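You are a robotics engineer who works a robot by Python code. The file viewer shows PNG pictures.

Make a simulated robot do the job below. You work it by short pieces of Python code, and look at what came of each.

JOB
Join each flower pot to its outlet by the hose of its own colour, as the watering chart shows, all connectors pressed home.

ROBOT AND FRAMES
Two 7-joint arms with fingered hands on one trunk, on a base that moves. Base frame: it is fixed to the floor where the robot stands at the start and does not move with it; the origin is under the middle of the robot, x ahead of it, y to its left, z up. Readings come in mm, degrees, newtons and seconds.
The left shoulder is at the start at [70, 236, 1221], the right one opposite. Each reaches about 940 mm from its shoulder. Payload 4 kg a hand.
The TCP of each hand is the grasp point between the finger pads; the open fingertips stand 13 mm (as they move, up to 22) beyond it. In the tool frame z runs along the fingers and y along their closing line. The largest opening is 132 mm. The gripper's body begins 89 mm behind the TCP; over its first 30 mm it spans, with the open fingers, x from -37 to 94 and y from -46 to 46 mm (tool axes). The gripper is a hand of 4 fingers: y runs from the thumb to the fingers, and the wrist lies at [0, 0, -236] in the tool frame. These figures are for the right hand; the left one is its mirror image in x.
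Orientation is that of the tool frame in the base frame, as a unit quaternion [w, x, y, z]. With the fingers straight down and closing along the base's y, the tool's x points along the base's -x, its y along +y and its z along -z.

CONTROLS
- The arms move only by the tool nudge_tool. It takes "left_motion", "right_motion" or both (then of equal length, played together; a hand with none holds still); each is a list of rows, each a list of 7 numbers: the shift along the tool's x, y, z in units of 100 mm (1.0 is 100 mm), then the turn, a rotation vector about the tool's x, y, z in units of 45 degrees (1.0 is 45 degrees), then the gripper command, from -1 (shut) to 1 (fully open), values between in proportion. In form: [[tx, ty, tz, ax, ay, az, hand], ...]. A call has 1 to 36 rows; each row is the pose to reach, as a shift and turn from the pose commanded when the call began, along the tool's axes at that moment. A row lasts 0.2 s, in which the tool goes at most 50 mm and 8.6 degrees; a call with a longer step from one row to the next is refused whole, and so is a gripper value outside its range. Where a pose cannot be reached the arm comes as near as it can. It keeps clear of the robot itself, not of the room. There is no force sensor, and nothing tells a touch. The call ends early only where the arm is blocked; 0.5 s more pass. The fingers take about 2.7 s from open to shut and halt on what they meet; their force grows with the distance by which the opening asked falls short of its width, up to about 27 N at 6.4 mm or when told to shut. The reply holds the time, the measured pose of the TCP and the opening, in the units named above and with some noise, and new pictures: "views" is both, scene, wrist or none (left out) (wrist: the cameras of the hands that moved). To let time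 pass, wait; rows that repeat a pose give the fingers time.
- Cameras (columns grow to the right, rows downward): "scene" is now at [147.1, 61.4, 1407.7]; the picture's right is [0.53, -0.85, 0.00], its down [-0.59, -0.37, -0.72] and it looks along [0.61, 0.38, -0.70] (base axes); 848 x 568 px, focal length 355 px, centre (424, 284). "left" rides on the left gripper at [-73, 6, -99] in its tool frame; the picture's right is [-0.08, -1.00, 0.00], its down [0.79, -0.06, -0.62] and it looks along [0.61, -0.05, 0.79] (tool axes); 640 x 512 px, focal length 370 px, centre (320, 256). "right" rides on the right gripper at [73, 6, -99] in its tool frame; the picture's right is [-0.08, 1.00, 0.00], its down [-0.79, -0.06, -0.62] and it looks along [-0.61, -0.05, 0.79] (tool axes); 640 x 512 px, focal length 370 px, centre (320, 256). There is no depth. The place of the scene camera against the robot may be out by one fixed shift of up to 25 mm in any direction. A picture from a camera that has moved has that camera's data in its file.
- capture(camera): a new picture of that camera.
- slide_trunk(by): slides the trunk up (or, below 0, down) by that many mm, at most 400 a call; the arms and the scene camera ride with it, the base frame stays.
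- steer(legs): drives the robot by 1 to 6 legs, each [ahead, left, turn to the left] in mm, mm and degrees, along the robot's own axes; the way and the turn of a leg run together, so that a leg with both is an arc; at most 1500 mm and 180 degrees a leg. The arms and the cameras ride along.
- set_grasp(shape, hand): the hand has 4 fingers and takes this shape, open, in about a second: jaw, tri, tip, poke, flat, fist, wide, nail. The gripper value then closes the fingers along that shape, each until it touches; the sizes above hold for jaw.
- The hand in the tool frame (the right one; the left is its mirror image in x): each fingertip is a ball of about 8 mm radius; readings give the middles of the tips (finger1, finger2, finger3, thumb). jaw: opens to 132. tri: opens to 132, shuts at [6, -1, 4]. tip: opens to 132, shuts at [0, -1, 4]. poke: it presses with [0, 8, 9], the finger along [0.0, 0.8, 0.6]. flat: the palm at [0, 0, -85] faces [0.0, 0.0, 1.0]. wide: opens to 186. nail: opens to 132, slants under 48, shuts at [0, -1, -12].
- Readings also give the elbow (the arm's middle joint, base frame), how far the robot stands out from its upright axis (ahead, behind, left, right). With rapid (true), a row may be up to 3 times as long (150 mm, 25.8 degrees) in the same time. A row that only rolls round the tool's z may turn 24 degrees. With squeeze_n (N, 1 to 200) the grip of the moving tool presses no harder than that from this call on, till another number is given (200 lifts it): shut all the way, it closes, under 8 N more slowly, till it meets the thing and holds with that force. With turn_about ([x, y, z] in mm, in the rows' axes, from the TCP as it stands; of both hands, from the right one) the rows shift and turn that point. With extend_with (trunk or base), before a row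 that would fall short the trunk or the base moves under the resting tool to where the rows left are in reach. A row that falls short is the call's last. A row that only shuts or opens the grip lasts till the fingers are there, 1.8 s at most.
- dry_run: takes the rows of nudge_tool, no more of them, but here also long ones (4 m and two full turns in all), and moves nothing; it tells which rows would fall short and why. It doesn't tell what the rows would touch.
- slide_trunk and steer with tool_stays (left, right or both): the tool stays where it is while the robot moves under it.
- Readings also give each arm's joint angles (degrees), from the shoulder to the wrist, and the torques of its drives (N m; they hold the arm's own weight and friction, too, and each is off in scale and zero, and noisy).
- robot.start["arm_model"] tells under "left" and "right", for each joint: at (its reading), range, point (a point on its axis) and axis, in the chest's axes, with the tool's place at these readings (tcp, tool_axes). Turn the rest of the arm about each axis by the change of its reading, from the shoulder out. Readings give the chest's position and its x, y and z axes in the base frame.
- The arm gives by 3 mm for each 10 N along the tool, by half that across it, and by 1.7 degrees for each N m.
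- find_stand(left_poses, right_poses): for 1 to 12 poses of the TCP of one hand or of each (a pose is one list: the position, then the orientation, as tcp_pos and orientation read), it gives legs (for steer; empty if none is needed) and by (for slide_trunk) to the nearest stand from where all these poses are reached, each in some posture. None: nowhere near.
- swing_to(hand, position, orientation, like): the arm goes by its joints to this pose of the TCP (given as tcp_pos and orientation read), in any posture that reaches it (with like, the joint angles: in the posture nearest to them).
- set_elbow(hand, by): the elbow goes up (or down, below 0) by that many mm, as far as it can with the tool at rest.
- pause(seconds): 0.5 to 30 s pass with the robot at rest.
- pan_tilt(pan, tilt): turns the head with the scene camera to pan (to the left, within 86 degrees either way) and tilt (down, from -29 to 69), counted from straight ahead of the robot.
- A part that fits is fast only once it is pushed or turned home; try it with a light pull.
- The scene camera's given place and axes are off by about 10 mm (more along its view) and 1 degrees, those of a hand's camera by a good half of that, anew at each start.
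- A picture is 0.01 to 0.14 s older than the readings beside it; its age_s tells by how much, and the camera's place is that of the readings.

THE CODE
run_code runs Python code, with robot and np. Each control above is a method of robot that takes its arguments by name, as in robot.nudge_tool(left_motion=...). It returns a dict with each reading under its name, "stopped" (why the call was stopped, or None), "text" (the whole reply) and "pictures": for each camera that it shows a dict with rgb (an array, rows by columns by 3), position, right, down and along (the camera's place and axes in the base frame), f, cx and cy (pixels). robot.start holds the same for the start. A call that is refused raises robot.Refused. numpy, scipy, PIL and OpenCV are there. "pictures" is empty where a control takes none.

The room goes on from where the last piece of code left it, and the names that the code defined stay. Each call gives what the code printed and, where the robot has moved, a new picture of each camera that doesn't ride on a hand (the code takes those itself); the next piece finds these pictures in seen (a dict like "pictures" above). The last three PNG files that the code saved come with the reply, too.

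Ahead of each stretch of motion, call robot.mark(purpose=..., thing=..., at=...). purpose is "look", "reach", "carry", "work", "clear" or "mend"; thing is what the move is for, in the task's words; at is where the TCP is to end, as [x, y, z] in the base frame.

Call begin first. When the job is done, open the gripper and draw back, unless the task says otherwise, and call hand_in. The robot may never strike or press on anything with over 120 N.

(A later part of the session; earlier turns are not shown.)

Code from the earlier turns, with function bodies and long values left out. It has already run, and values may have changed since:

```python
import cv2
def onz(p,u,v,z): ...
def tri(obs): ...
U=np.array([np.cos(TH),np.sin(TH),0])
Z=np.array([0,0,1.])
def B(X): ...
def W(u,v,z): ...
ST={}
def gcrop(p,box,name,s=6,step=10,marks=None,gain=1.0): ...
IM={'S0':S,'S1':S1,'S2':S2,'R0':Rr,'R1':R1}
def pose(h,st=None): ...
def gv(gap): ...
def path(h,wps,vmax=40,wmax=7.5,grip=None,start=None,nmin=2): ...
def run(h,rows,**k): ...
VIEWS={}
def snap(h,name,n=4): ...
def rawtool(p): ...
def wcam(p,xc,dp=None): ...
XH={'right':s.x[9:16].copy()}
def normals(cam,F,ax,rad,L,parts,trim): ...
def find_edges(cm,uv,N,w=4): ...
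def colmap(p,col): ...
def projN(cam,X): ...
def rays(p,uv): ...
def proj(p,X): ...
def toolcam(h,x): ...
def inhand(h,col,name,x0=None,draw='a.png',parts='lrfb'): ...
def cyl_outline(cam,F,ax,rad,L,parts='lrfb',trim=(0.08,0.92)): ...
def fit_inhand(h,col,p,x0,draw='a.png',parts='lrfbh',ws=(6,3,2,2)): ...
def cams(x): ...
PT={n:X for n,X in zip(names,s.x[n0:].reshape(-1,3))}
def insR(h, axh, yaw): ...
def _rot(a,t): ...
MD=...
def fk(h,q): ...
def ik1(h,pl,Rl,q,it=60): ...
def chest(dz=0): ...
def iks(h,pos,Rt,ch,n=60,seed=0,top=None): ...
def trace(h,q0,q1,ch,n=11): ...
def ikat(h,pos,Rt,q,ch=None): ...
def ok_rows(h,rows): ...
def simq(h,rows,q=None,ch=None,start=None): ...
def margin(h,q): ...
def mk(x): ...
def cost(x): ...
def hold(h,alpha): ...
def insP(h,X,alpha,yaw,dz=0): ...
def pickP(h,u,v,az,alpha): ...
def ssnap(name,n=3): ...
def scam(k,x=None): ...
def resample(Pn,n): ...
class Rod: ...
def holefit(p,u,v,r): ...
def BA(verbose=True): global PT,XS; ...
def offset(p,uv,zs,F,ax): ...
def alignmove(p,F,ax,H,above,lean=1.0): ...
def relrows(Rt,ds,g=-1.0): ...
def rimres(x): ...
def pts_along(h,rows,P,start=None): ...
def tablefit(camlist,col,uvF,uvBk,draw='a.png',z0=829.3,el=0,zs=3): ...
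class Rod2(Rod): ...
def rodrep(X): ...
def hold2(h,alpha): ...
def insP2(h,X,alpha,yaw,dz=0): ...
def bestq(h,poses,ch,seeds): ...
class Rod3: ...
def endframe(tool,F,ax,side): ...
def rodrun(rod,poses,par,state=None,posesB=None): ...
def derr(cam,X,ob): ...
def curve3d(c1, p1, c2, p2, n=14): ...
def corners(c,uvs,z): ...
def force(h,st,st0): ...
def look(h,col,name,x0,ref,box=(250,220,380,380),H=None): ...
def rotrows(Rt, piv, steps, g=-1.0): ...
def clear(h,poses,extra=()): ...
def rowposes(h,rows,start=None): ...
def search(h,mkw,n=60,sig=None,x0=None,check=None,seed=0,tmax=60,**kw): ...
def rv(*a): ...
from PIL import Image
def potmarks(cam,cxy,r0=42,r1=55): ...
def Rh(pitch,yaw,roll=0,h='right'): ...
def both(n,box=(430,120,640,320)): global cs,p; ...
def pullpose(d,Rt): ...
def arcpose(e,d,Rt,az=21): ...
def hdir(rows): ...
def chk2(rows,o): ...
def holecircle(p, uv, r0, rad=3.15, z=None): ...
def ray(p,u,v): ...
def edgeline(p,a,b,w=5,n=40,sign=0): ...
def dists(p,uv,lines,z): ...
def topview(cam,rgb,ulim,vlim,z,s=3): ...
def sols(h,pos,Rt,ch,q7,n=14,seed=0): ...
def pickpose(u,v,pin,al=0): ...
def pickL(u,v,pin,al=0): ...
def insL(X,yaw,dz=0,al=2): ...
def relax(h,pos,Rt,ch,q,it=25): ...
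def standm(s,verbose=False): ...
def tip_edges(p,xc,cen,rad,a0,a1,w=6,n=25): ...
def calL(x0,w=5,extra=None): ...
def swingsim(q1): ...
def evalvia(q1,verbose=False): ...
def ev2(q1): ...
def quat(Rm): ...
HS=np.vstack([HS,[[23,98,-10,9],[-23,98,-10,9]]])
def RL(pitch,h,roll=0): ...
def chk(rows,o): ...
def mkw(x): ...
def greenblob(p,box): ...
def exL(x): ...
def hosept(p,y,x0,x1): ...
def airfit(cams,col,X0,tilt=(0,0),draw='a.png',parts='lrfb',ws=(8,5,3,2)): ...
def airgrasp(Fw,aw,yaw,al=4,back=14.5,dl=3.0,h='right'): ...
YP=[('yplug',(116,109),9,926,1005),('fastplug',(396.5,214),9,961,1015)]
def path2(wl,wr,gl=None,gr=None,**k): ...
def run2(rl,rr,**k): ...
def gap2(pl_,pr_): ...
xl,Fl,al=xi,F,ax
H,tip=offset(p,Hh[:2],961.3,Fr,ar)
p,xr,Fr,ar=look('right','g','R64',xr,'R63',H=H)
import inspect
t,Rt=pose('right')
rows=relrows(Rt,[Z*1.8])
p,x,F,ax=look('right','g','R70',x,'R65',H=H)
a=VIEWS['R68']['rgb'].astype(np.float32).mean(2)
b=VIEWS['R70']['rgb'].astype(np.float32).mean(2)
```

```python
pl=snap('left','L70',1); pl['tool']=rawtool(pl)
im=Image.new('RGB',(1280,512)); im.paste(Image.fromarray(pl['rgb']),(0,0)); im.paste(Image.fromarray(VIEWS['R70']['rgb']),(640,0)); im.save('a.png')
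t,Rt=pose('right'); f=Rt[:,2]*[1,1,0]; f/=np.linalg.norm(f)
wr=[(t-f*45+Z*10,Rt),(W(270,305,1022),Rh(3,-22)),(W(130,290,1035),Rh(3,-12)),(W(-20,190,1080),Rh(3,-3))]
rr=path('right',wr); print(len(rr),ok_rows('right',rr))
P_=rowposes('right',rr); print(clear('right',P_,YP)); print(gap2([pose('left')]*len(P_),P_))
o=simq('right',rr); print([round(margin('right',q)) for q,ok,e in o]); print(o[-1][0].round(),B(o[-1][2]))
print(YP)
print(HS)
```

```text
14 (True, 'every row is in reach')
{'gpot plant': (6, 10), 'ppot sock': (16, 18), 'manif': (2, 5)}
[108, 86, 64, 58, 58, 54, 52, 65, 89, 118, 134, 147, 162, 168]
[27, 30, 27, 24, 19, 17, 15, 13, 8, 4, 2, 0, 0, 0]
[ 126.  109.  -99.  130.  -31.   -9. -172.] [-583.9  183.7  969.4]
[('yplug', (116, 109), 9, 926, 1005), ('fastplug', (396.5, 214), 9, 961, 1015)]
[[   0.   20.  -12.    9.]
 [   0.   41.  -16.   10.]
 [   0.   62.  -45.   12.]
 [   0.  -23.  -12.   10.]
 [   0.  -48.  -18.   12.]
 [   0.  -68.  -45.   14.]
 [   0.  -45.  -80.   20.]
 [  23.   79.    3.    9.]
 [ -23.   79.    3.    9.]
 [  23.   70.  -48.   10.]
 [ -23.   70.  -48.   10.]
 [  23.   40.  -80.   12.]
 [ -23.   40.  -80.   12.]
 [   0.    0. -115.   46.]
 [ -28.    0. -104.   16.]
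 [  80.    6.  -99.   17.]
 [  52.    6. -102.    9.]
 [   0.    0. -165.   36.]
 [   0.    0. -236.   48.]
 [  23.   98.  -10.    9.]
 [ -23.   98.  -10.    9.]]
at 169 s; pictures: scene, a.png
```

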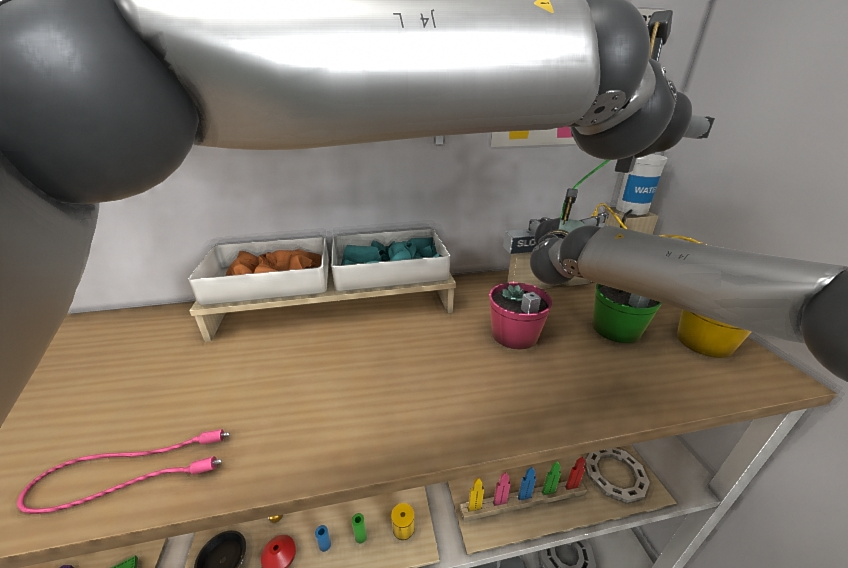

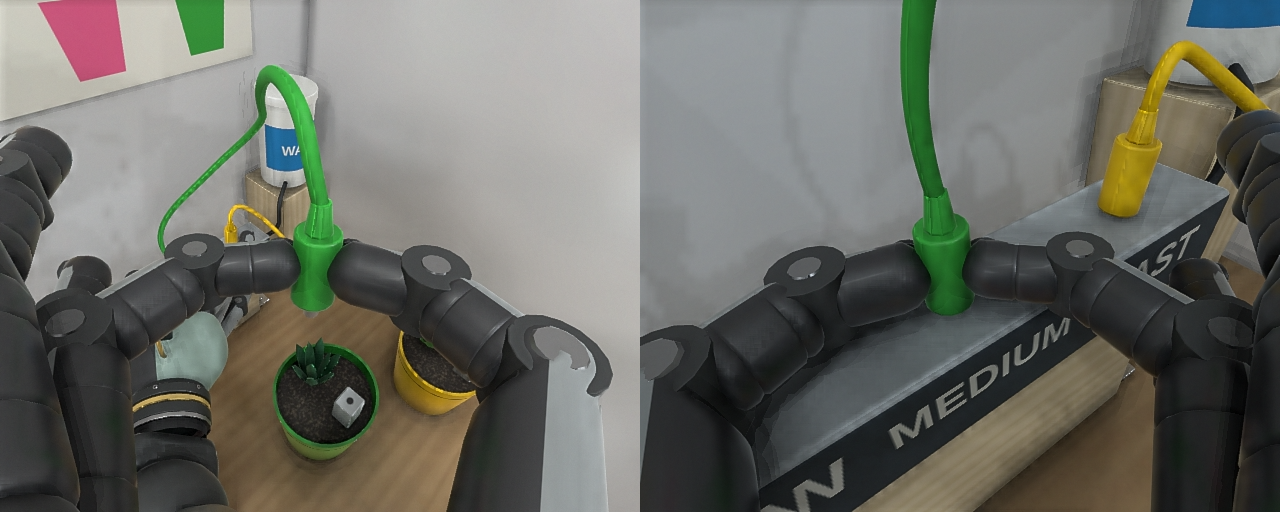

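```python
print(MD['right']['rg'].T)
G=PT['gsock']; print(G,B(G) if np.abs(G).max()>0 else '')
PL,RLi=insP('left',G if G[0]!=182.9 else W(*G),0.6,-45,dz=13); print('left hover',B(PL))
t,Rt=pose('right'); f=Rt[:,2]*[1,1,0]; f/=np.linalg.norm(f)
for park,hdg,pit in [((20,190,1080),-3,3),((20,190,1080),-15,3),((40,170,1100),-20,3),((40,170,1100),-20,15),((60,170,1110),-25,10),((20,200,1080),-25,10),((0,220,1080),-25,10),((60,150,1120),-25,15),((40,200,1100),-30,10)]:
    wr=[(t-f*45+Z*14,Rt),(W(270,315,1035),Rh(3,-27)),(W(140,290,1050),Rh(5,(hdg-27)/2)),(W(*park),Rh(pit,hdg))]
    rr=path('right',wr); P_=rowposes('right',rr); o=simq('right',rr)
    print(park,hdg,pit,len(rr),clear('right',P_,YP),min(gap2([pose('left')]*len(P_),P_)),'to left at pot',gap2([(PL,RLi)],P_[-1:]),'m',[round(margin('right',q)) for q,ok,e in o][-4:],o[-1][0].round(),B(o[-1][2]))
```

```text
[[ -66.  -23. -147.    2.  -84. -115. -172.]
 [ 170.  147.  147.  144.   84.  115.  172.]]
[791.7 -18.4 926. ] [182.9 244.9 926. ]
left hover [192.5 237.4 953.9]
(20, 190, 1080) -3 3 14 {'gpot plant': (12, 20), 'ppot sock': (17, 18), 'manif': (3, 5)} 38 to left at pot [121] m [7, 2, 0, 0] [ 122.  102. -100.  126.  -26.  -12. -172.] [-554.4  168.   995.9]
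(20, 190, 1080) -15 3 14 {'gpot plant': (12, 20), 'ppot sock': (17, 18), 'manif': (3, 5)} 37 to left at pot [111] m [11, 10, 8, 6] [ 139.   99. -114.  132.  -33.  -32. -166.] [-531.5  160.8  993.7]
(40, 170, 1100) -20 3 14 {'gpot plant': (12, 20), 'ppot sock': (17, 18), 'manif': (3, 5)} 37 to left at pot [109] m [13, 14, 13, 11] [ 136.   92. -111.  128.  -35.  -37. -161.] [-505.2  153.1 1026. ]
(40, 170, 1100) -20 15 14 {'gpot plant': (12, 20), 'ppot sock': (17, 18), 'manif': (3, 5)} 37 to left at pot [113] m [16, 18, 21, 22] [ 140.   84. -105.  122.  -58.  -27. -146.] [-475.5  151.1 1066.3]
(60, 170, 1110) -25 10 14 {'gpot plant': (12, 20), 'ppot sock': (17, 18), 'manif': (3, 5)} 36 to left at pot [98] m [17, 18, 21, 22] [ 133.   80. -102.  122.  -55.  -38. -143.] [-453.7  150.9 1077.5]
(20, 200, 1080) -25 10 14 {'gpot plant': (12, 20), 'ppot sock': (17, 18), 'manif': (3, 5)} 35 to left at pot [100] m [12, 11, 10, 11] [ 133.   85. -101.  133.  -61.  -41. -136.] [-475.8  150.3 1058.9]
(0, 220, 1080) -25 10 14 {'gpot plant': (12, 20), 'ppot sock': (17, 18), 'manif': (3, 5)} 35 to left at pot [109] m [10, 7, 6, 5] [ 136.   85. -101.  139.  -69.  -41. -128.] [-476.2  150.9 1063.7]
(60, 150, 1120) -25 15 14 {'gpot plant': (12, 20), 'ppot sock': (17, 18), 'manif': (3, 5)} 35 to left at pot [117] m [19, 23, 23, 23] [ 134.   78. -100.  116.  -61.  -30. -143.] [-446.2  152.7 1089.2]
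(40, 200, 1100) -30 10 13 {'gpot plant': (12, 20), 'ppot sock': (17, 18), 'manif': (3, 5)} 35 to left at pot [90] m [10, 12, 13, 13] [ 135.   75. -103.  129.  -71.  -44. -124.] [-431.4  155.4 1102.4]
at 169 s; pictures: none, as the robot has not moved
```

```python
t,Rt=pose('right'); f=Rt[:,2]*[1,1,0]; f/=np.linalg.norm(f)
wr=[(t-f*45+Z*14,Rt),(W(270,315,1033),Rh(3,-27)),(W(140,290,1048),Rh(6,-24)),(W(45,160,1110),Rh(13,-22))]
rr=path('right',wr); n=len(rr)
for yaw in (-40,-45,-50):
  for dz in (45,13,0):
    PL,RLi=insP('left',G,0.6,yaw,dz=dz)
    rl=path('left',[(PL,RLi)]); o=simq('left',rl)
    print(yaw,dz,len(rl),clear('left',rowposes('left',rl),YP),'m',[round(margin('left',q)) for q,ok,e in o][-3:],all(ok for q,ok,e in o),o[-1][0].round(),B(o[-1][2]))
PL,RLi=insP('left',G,0.6,-45,dz=45)
rl=path('left',[(PL,RLi)])
for k in (6,7,8,9,10):
    RLs=[[0]*6+[-1.0]]*k+rl; RRs=rr+[rr[-1]]*(len(RLs)-n)
    print(k,len(RLs),gap2(rowposes('left',RLs),rowposes('right',RRs)))
print(ok_rows('left',rl))
```

```text
-40 45 8 {'gpot plant': (14, 8)} m [5, 3, 2] True [ 105.  -21. -115.   56.  -15.  -45. -138.] [ -56.9  726.5 1090.3]
-40 13 9 {'gpot': (20, 8), 'gpot sock': (19, 3), 'gpot plant': (6, 0)} m [4, 2, 2] True [ 101.  -21. -117.   56.  -11.  -46. -140.] [ -54.6  724.1 1070.1]
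-40 0 9 {'gpot': (7, 8), 'gpot sock': (7, 3), 'gpot plant': (6, 0)} m [4, 2, 1] True [ 100.  -22. -118.   55.   -9.  -47. -140.] [ -54.7  722.5 1062.3]
-45 45 8 {'gpot plant': (9, 8)} m [7, 5, 5] True [ 106.  -18. -117.   59.   -9.  -41. -140.] [ -47.3  739.8 1095.5]
-45 13 9 {'gpot': (19, 8), 'gpot sock': (19, 3), 'gpot plant': (3, 1)} m [7, 5, 4] True [ 102.  -19. -119.   58.   -5.  -42. -142.] [ -45.   736.8 1075.2]
-45 0 9 {'gpot': (6, 8), 'gpot sock': (6, 3), 'gpot plant': (3, 1)} m [6, 4, 4] True [ 101.  -19. -120.   58.   -4.  -43. -142.] [ -45.   735.  1067.3]
-50 45 8 {'gpot plant': (5, 8)} m [9, 7, 7] True [ 106.  -16. -119.   60.   -2.  -36. -142.] [ -39.1  751.4 1097.7]
-50 13 9 {'gpot': (19, 8), 'gpot sock': (19, 3), 'gpot plant': (0, 1)} m [8, 7, 6] True [ 102.  -17. -121.   59.    1.  -37. -144.] [ -37.   747.9 1077.3]
-50 0 9 {'gpot': (6, 8), 'gpot sock': (7, 3), 'gpot plant': (0, 1)} m [8, 6, 6] True [ 101.  -17. -122.   59.    2.  -38. -144.] [ -36.9  746.  1069.3]
6 14 [107, 84, 58, 44, 48, 45, 25, 4, 14, -13, 8, 62, 91, 101]
7 15 [107, 84, 58, 44, 48, 45, 37, 28, 31, 18, 8, 40, 83, 100, 101]
8 16 [107, 84, 58, 44, 48, 45, 37, 39, 46, 54, 25, 28, 60, 90, 100, 101]
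9 17 [107, 84, 58, 44, 48, 45, 37, 39, 51, 65, 56, 39, 50, 68, 90, 100, 101]
10 18 [107, 84, 58, 44, 48, 45, 37, 39, 51, 70, 79, 58, 52, 59, 68, 90, 100, 101]
(False, 'left hand would fall short: row 4, 5, 6, 7, 8 (row 4: the arm would meet the other arm; short by 34.0 mm and 1.0 degrees; the last pose is in reach with the trunk moved by 50.0 mm; with extend_with the robot looks for a place from which the rows are in reach)')
at 169 s; pictures: scene
```

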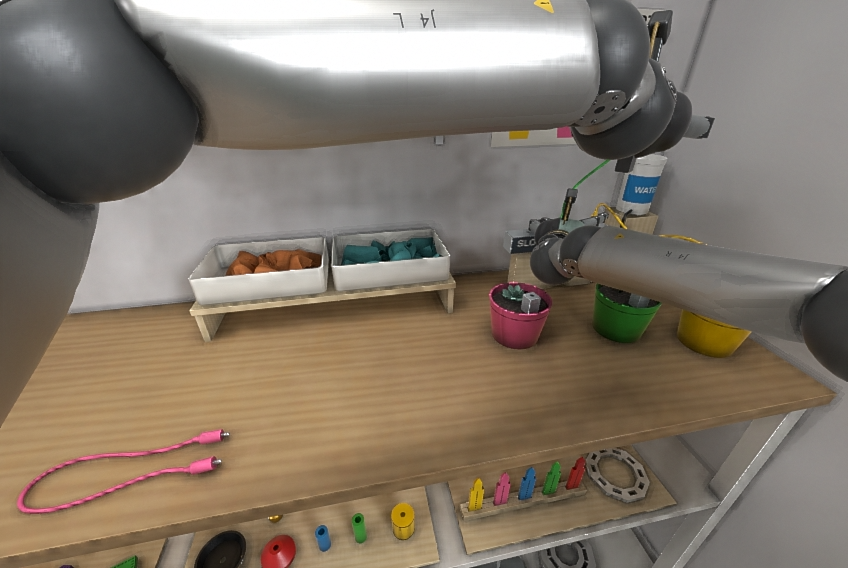

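```python
t,Rt=pose('right')
robot.mark(purpose='clear',thing='green hose connector in the MEDIUM outlet',at=[float(v) for v in W(45,160,1110)])
rows=relrows(Rt,[-Z*3.5])+relrows(Rt,[-Z*3.5],gv(36))
run('right',rows)
p=snap('right','R71',1); p['tool']=rawtool(p); Image.fromarray(p['rgb']).save('b.png')
t,Rt=pose('right'); f=Rt[:,2]*[1,1,0]; f/=np.linalg.norm(f)
wr=[(t-f*45+Z*14,Rt),(W(270,315,1033),Rh(3,-27)),(W(140,290,1048),Rh(6,-24)),(W(45,160,1110),Rh(13,-22))]
rr=path('right',wr); print(ok_rows('right',rr),ST['right_finger_gap'])
if ok_rows('right',rr)[0] and ST['right_finger_gap']>28:
    run('right',rr)
    pl=snap('left','L72',1); pl['tool']=rawtool(pl); p=snap('right','R72',1); p['tool']=rawtool(p)
    im=Image.new('RGB',(1280,512)); im.paste(Image.fromarray(pl['rgb']),(0,0)); im.paste(Image.fromarray(p['rgb']),(640,0)); im.save('a.png')
```

```text
t 170.5 stopped None tcp [400.4 281.6 972.1] z [0.838, -0.542, -0.057] gap 35.9 
 q [103.9, 16.7, -120.9, 57.6, -23.4, -48.8, -135.1] elbow [-133.2  343.2 1090.5] chest [-441.4  742.2 1023.8] 
 tips [[23.2, 102.4, -10.6], [-0.2, 26.1, -10.4], [-23.5, 99.9, -9.9], [-0.1, -28.8, -13.5]] 
 tau [26.29, 0.74, 7.18, -4.98, 1.16, -0.65, -0.12]
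(True, 'every row is in reach') 35.9
t 173.9 stopped None tcp [  45.3  164.2 1111.7] z [0.902, -0.366, -0.228] gap 35.9 
 q [134.2, 83.1, -99.7, 121.1, -58.0, -29.8, -146.0] elbow [-471.7  155.5 1070. ] chest [-441.7  743.4 1024.5] 
 tips [[23.0, 102.8, -11.1], [-0.2, 26.1, -10.4], [-23.1, 101.7, -12.3], [-0.1, -28.8, -13.5]] 
 tau [9.73, -9.79, 9.03, -3.01, 1.6, -0.55, -0.1]
at 174 s; pictures: scene, b.png, a.png
```

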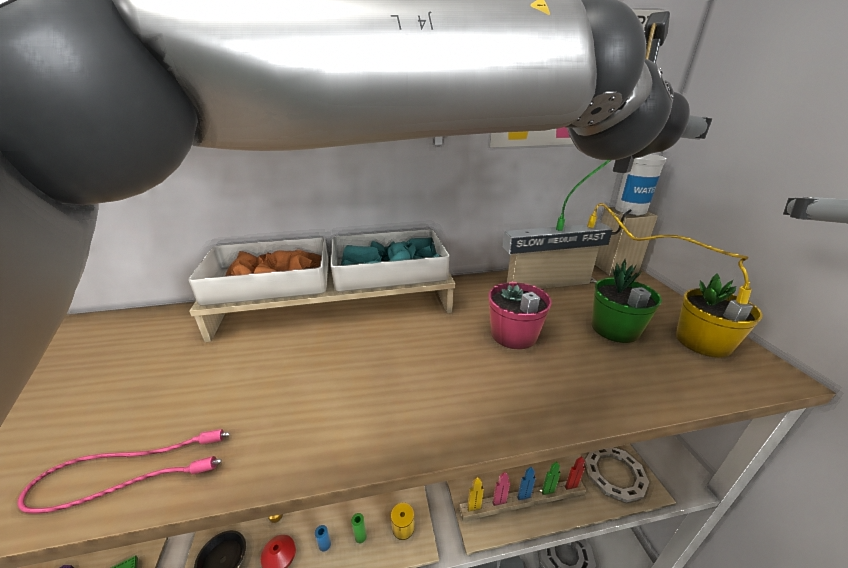

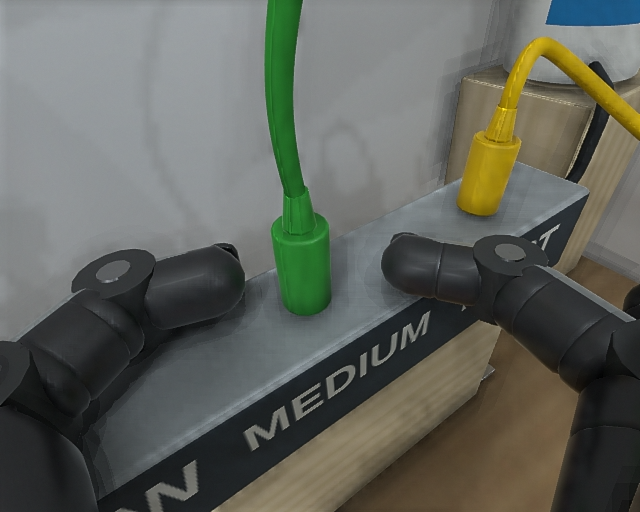

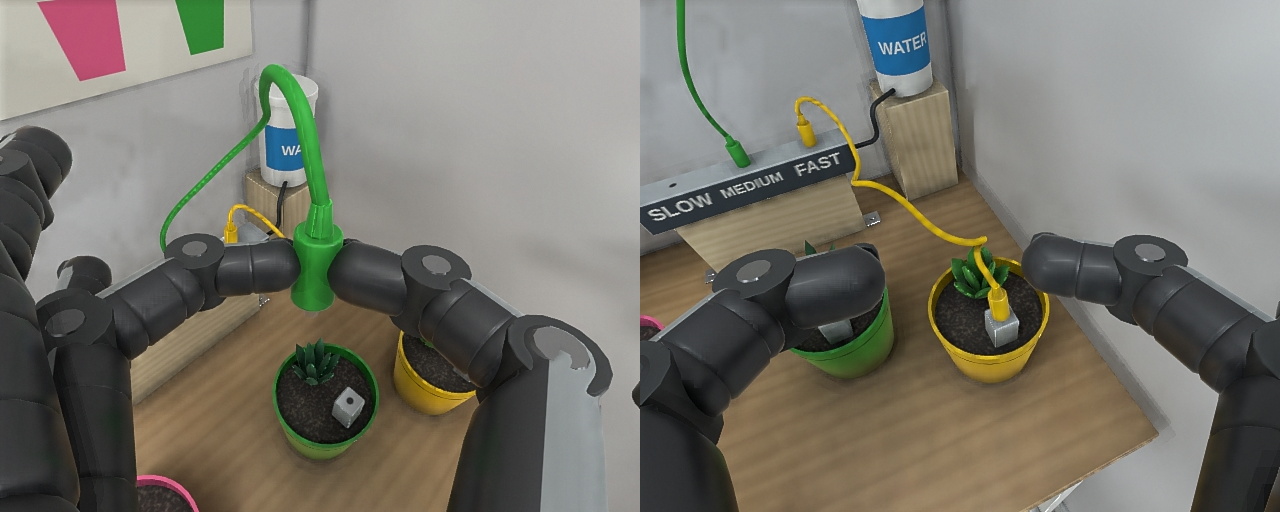

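```python
pl=VIEWS['L72']; c=wcam(pl,XH['left'])
print(proj(c,G)); u_,v_,a_=holefit(pl,349,401,6); print(u_,v_,a_,B(onz(c,u_,v_,926)))
gcrop(pl,(260,320,400,470),'a.png',6,marks=[tuple(proj(c,G))],gain=1.5)
cs=ssnap('S72'); gcrop(IM['S72'],(580,240,680,350),'b.png',8,marks=[tuple(proj(cs,G))],gain=1.3)
PL,RLi=insP('left',G,0.6,-45,dz=40)
rl=path('left',[(PL,RLi)]); print(ok_rows('left',rl))
PL,RLi=insP('left',G,0.6,-45,dz=-10)
rl=path('left',[(PL,RLi)]); print(ok_rows('left',rl))
```

```text
[349.1 401.2]
350.0566291323779 400.91227265299966 38.21539833939478 [182.5 244.  926. ]
(True, 'every row is in reach')
(True, 'every row is in reach')
at 174 s; pictures: scene, a.png, b.png
```

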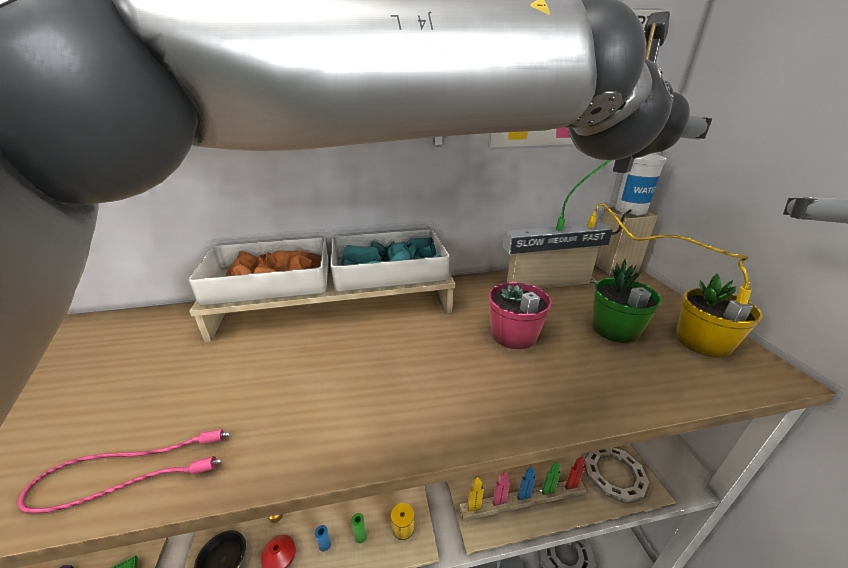

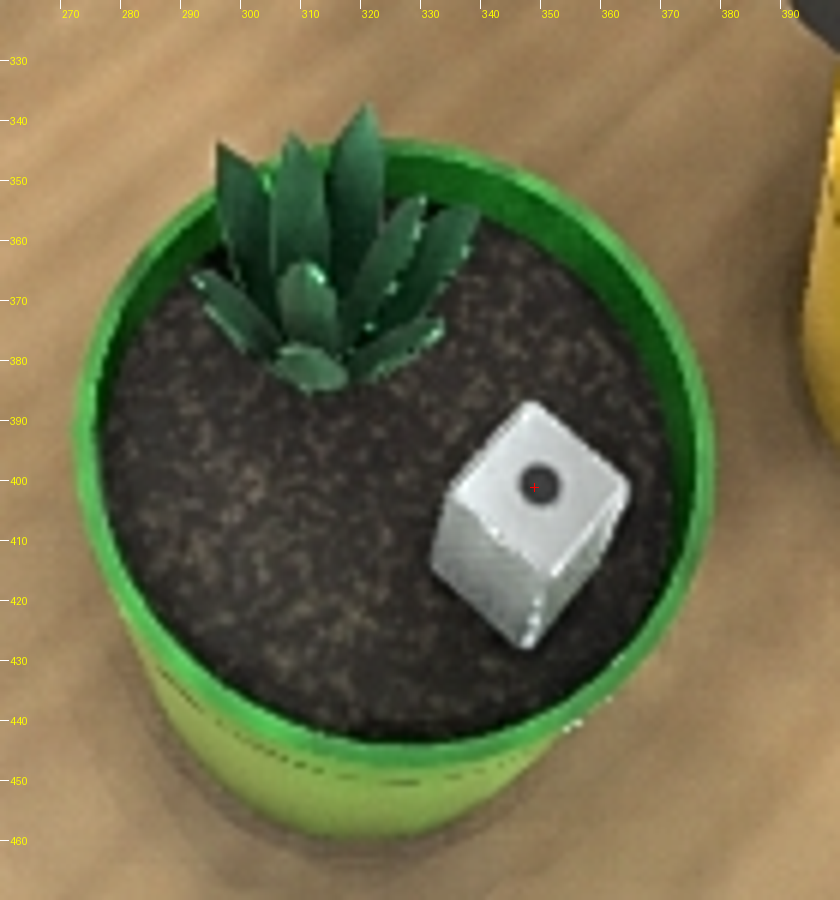

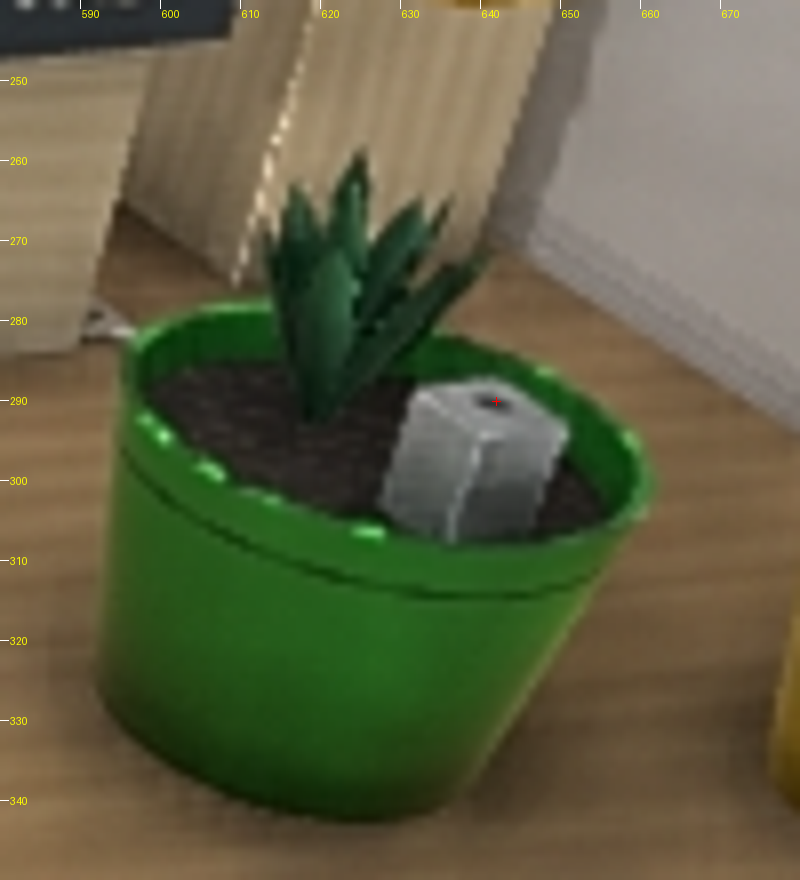

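```python
pl=VIEWS['L72']; xl,Fl,al=fit_inhand('left','g',pl,xl,ws=(8,5,3,2))
Gs=W(182.6,244.3,926)
Ri=insR('left',hold('left',0.6),-44); Pg=Gs+Z*17-Ri@Fl
t,Rt=pose('left')
rl=path('left',[(Pg+Z*70+(t-Pg)*[1,1,0]*0.08,Ri),(Pg,Ri)],vmax=35); print(len(rl),ok_rows('left',rl),clear('left',rowposes('left',rl),YP))
robot.mark(purpose='carry',thing='green hose connector to the green pot',at=[float(v) for v in Pg])
run('left',rl)
p=snap('left','L73',1); p['tool']=rawtool(p)
p,x,F,ax=look('left','g','L73',xl,'L73',H=Gs)
```

```text
in hand: F,alpha,beta [14.53, -2.55, -7.19, 0.78, 0.01] sd [0.35, 0.04, 0.24, 1.12, 0.16] rms 0.23 | pinch 14.6 behind face, axis offset [-0.06, -1.05, 4.61] pin tip [24.52, -2.55, -7.05]
10 (True, 'every row is in reach') {'gpot': (23, 8), 'gpot sock': (23, 3), 'gpot plant': (8, 0)}
t 177.0 stopped None tcp [188.4 239.4 956.5] z [0.713, -0.701, -0.011] gap 5.4 
 q [104.2, -19.3, -120.3, 59.6, -7.6, -43.4, -137.7] elbow [ -48.9  739.8 1088.5] chest [-442.6  742.5 1022.8] 
 tips [[-22.9, 77.4, 3.6], [-0.1, 10.5, -10.9], [22.7, 78.0, 4.0], [-0.1, -14.3, -11.6]] 
 tau [22.75, 3.91, 6.41, -4.98, 1.06, -0.34, 0.02]
in hand: F,alpha,beta [14.51, -2.49, -6.89, 1.25, 0.12] sd [0.36, 0.05, 0.25, 1.12, 0.17] rms 0.33 | pinch 14.6 behind face, axis offset [-0.1, -1.02, 4.79] pin tip [24.51, -2.47, -6.67]
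force fwd 0.0 left 0.0 up 0.0 | lean fwd 0.6 left -0.0 | face above top 16.7, fwd 0.3 left -1.4
at 177 s; pictures: scene, b.png, a.png
```

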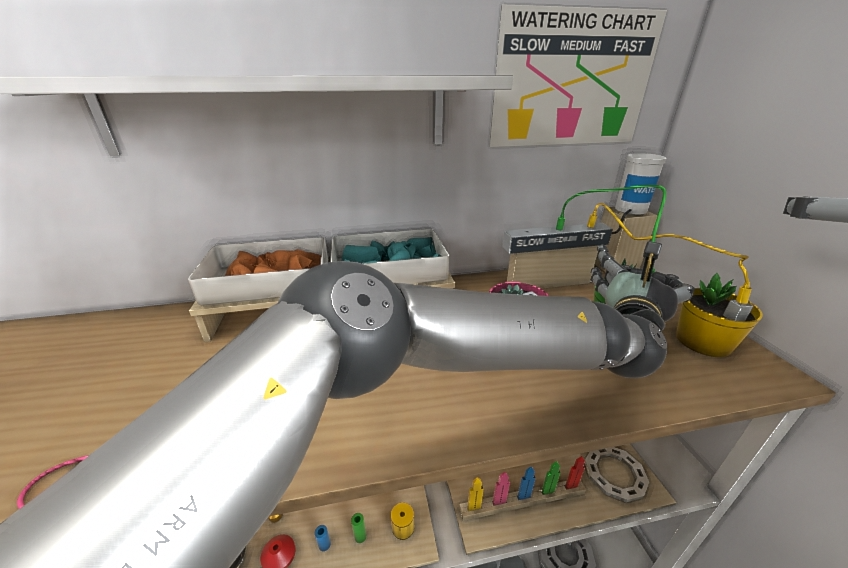

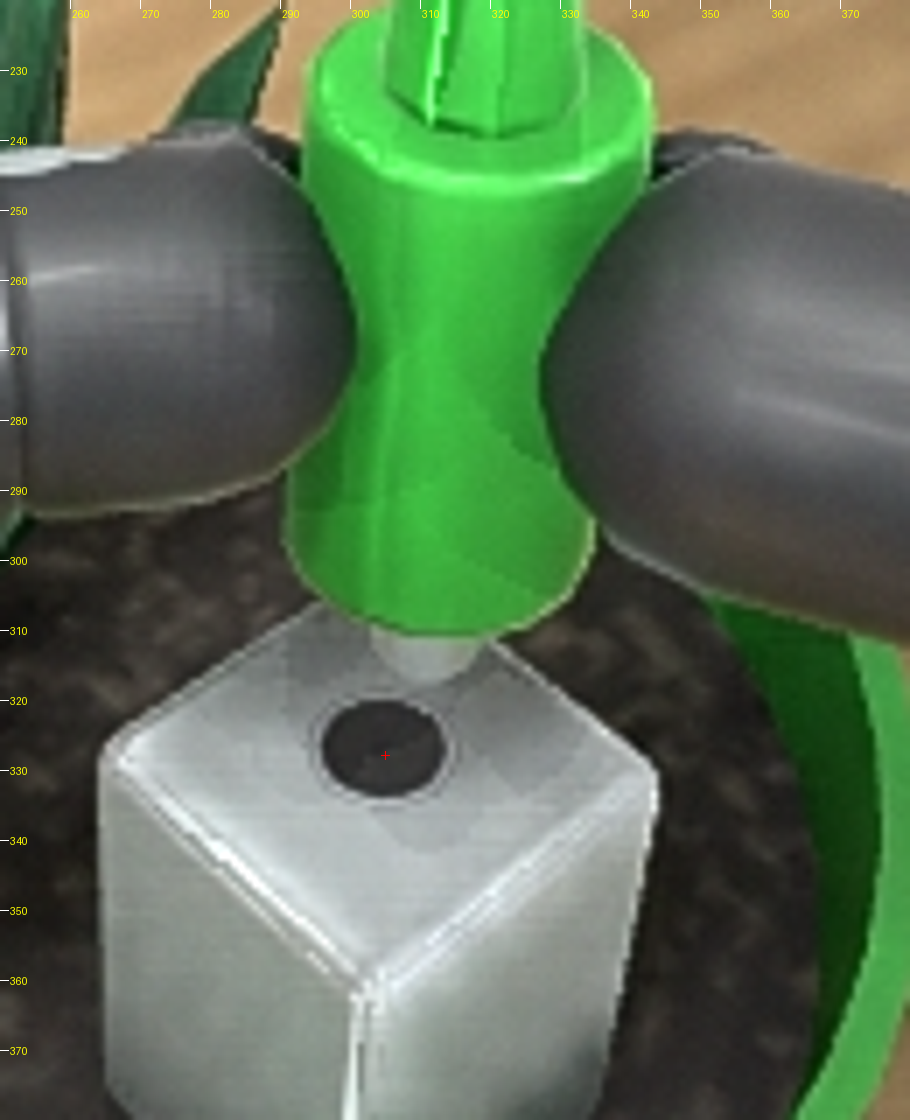

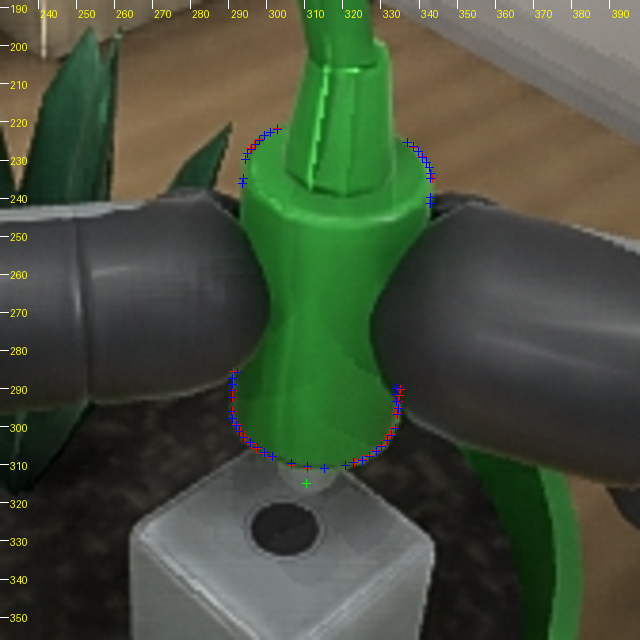

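```python
C,Cf,r_=holecircle(p,(304.7,326.8),8.5,rad=3.28,z=926)
Hh,tip=offset(p,proj(wcam(p,XH['left']),C),926,F,ax)
print('tri',B(tri([wcam(VIEWS['L72'],XH['left']),wcam(p,XH['left'])],[(350.06,400.91),tuple(proj(wcam(p,XH['left']),C))])[0]) if False else '')
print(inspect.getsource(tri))
# draw the model pin
c=wcam(p,XH['left']); t,Rt=p['tool']; a=Rt@ax; e1=np.cross(a,U); e1/=np.linalg.norm(e1); e2=np.cross(a,e1)
mk=[tuple(proj(c,t+Rt@F+a*10.5+2.5*(np.cos(k)*e1+np.sin(k)*e2))) for k in np.linspace(0,2*np.pi,16,endpoint=False)]
mk+=[tuple(proj(c,t+Rt@F+7.15*(np.cos(k)*e1+np.sin(k)*e2)))+((0,0,255),) for k in np.linspace(0,2*np.pi,24,endpoint=False)]
gcrop(p,(280,280,345,345),'a.png',14,marks=mk,gain=1.5)
q_=VIEWS['R65']; x_,F_,ax_=fit_inhand('right','g',q_,xr,draw=None,ws=(8,5,3,2))
c=wcam(q_,XH['right']); t,Rt=q_['tool']; a=Rt@ax_; e1=np.cross(a,U); e1/=np.linalg.norm(e1); e2=np.cross(a,e1)
mk=[tuple(proj(c,t+Rt@F_+a*10.5+2.5*(np.cos(k)*e1+np.sin(k)*e2))) for k in np.linspace(0,2*np.pi,16,endpoint=False)]
mk+=[tuple(proj(c,t+Rt@F_+7.15*(np.cos(k)*e1+np.sin(k)*e2)))+((0,0,255),) for k in np.linspace(0,2*np.pi,24,endpoint=False)]
gcrop(q_,(280,280,345,345),'b.png',14,marks=mk,gain=1.5)
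```

```text
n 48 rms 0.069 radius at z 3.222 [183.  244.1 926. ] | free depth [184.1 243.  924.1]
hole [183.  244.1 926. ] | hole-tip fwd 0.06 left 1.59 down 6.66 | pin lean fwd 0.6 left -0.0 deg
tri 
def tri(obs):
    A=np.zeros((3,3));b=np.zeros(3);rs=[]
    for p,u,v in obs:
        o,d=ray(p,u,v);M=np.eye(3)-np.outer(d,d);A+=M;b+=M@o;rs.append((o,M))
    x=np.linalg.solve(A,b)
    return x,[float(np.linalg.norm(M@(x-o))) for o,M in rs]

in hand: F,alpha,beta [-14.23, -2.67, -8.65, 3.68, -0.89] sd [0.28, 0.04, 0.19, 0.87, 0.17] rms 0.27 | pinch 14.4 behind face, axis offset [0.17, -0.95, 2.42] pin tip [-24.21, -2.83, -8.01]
at 177 s; pictures: a.png, b.png
```

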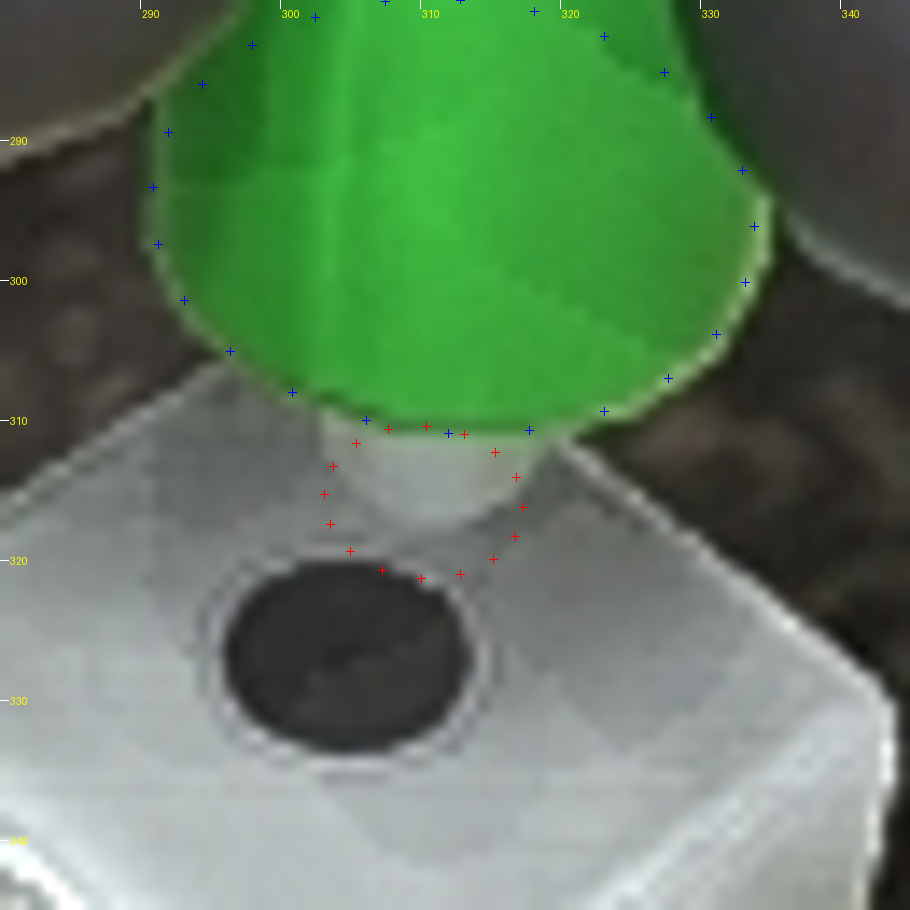

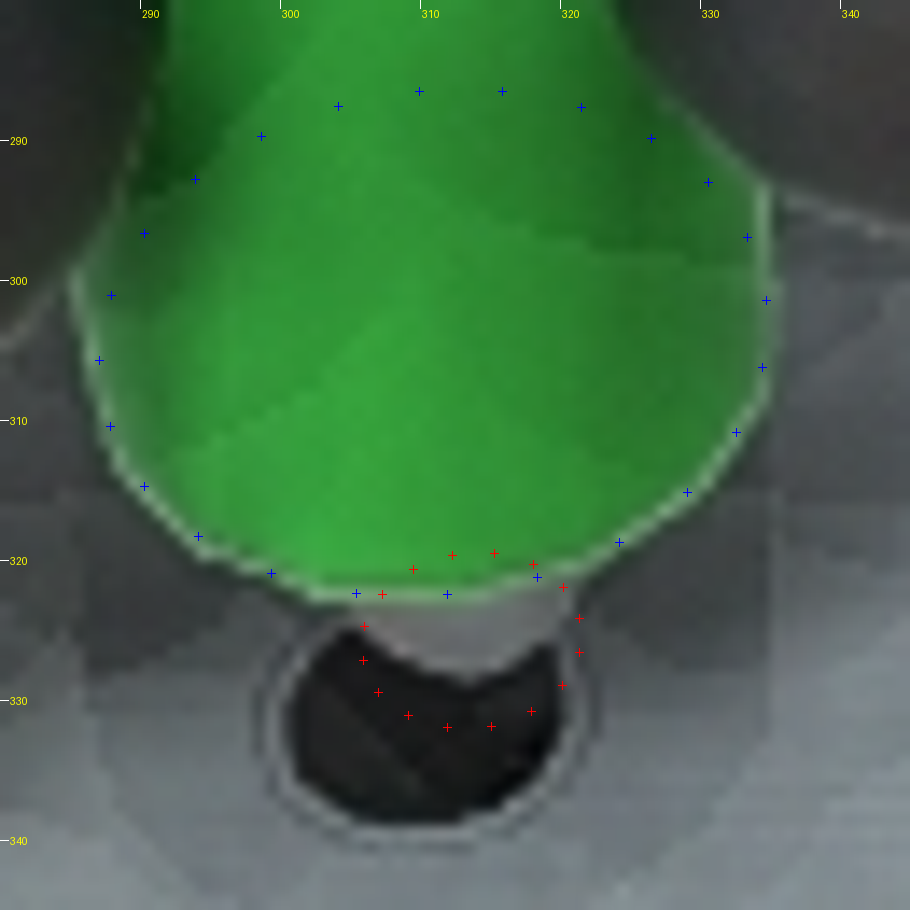

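```python
t,Rt=pose('left'); f=Rt[:,2]*[1,1,0]; f/=np.linalg.norm(f); l=np.cross(Z,f); Hg=Hh.copy()
robot.mark(purpose='work',thing='green hose connector into the green pot socket',at=[float(v) for v in t+l*1.7-Z*26])
rows=relrows(Rt,[l*1.7-Z*1.5,l*1.7-Z*4.5,l*1.7-Z*8,l*1.7-Z*11.5])
run('left',rows)
p,x,F,ax=look('left','g','L74',x,'L73',H=Hg)
```

```text
t 178.3 stopped None tcp [189.5 241.6 949.2] z [0.716, -0.698, -0.012] gap 5.3 
 q [103.5, -19.4, -121.4, 59.5, -6.6, -43.7, -137.6] elbow [ -49.2  738.  1081.2] chest [-442.7  742.7 1022.9] 
 tips [[-22.9, 77.4, 3.6], [-0.1, 10.5, -10.9], [22.7, 78.0, 4.0], [-0.1, -14.3, -11.6]] 
 tau [20.33, 2.91, 5.09, -3.94, 0.88, -0.02, 0.02]
in hand: F,alpha,beta [14.96, -2.63, -6.14, 0.56, 0.04] sd [0.4, 0.05, 0.27, 1.29, 0.19] rms 0.34 | pinch 15.0 behind face, axis offset [-0.06, -1.14, 5.71] pin tip [24.96, -2.62, -6.05]
force fwd 1.3 left 0.3 up 2.0 | lean fwd -0.1 left -0.1 | face above top 7.7, fwd -0.8 left 0.6
at 178 s; pictures: scene, b.png, a.png
```

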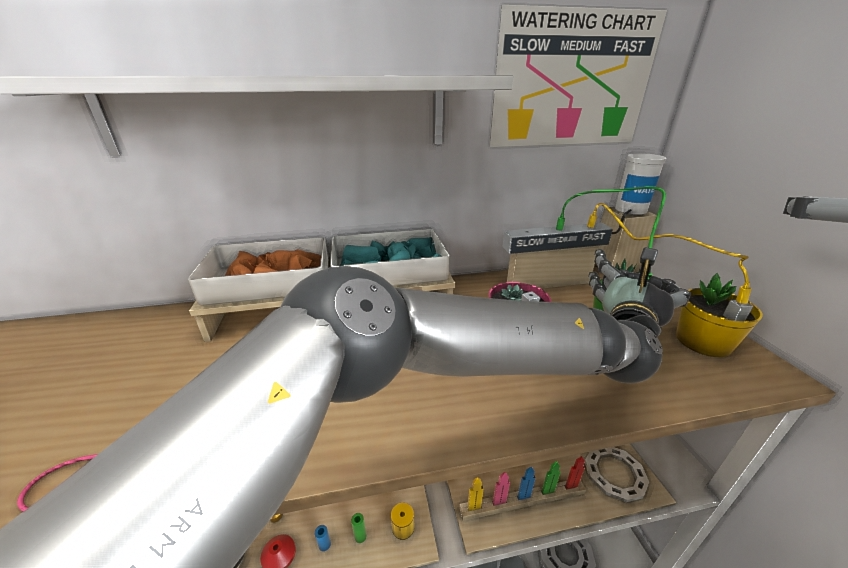

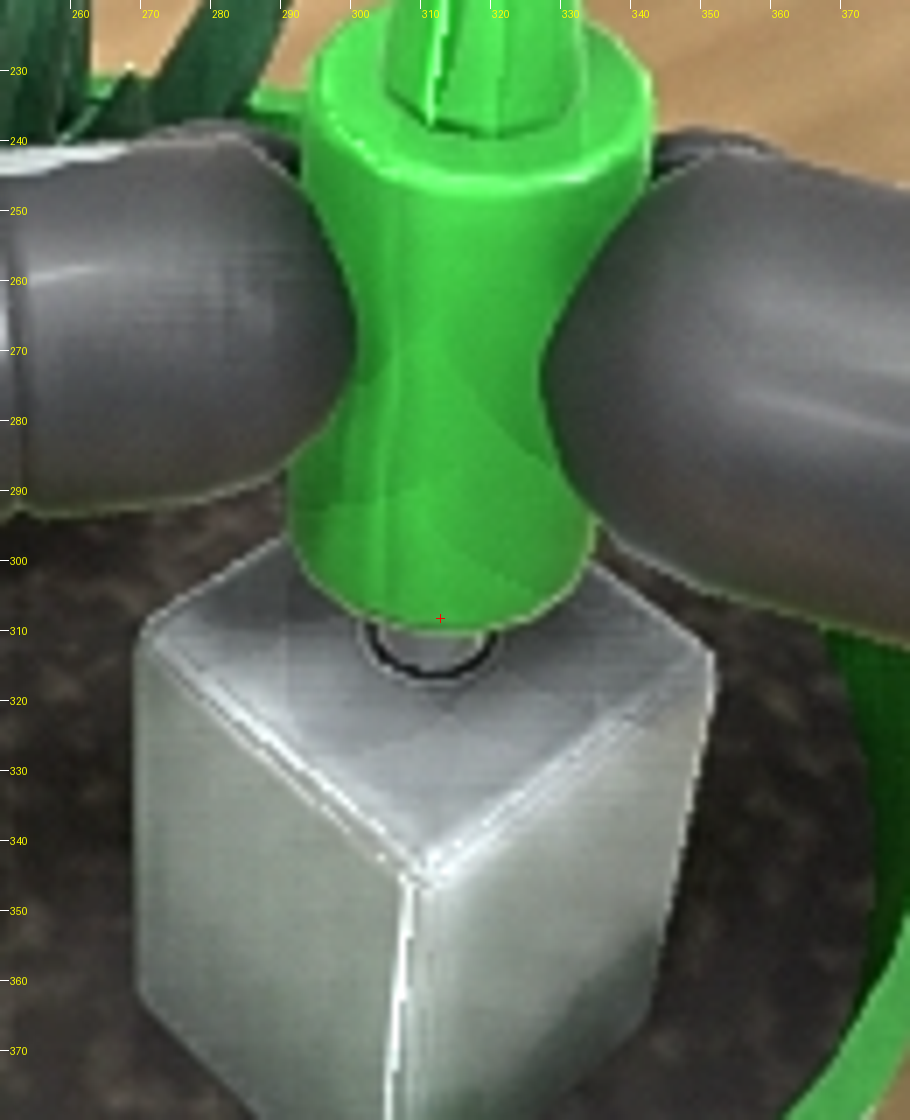

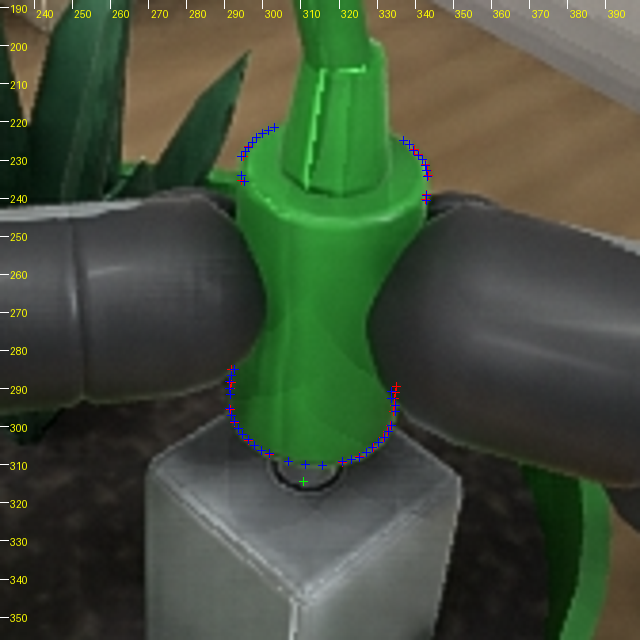

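```python
t,Rt=pose('left')
rows=relrows(Rt,[-Z*3,-Z*7,-Z*10.5,-Z*13,-Z*15])
run('left',rows)
p,x,F,ax=look('left','g','L75',x,'L73',H=Hg)
```

```text
t 179.6 stopped None tcp [188.9 243.7 939. ] z [0.715, -0.699, -0.007] gap 5.6 
 q [101.0, -18.9, -120.3, 58.9, -4.0, -44.4, -141.6] elbow [ -47.6  740.6 1066.3] chest [-444.1  742.5 1022.3] 
 tips [[-22.9, 77.4, 3.6], [-0.1, 10.5, -10.9], [22.7, 78.0, 4.0], [-0.1, -14.3, -11.6]] 
 tau [13.82, 1.69, 2.48, -0.32, -1.26, 1.44, 0.03]
in hand: F,alpha,beta [13.79, -2.54, -5.61, 1.67, 0.4] sd [0.48, 0.06, 0.33, 1.5, 0.22] rms 0.4 | pinch 14.0 behind face, axis offset [-0.17, -1.14, 5.98] pin tip [23.78, -2.47, -5.32]
force fwd 4.2 left 0.1 up 12.2 | lean fwd 1.3 left -0.0 | face above top -0.5, fwd -1.1 left 0.4
at 180 s; pictures: scene, b.png, a.png
```

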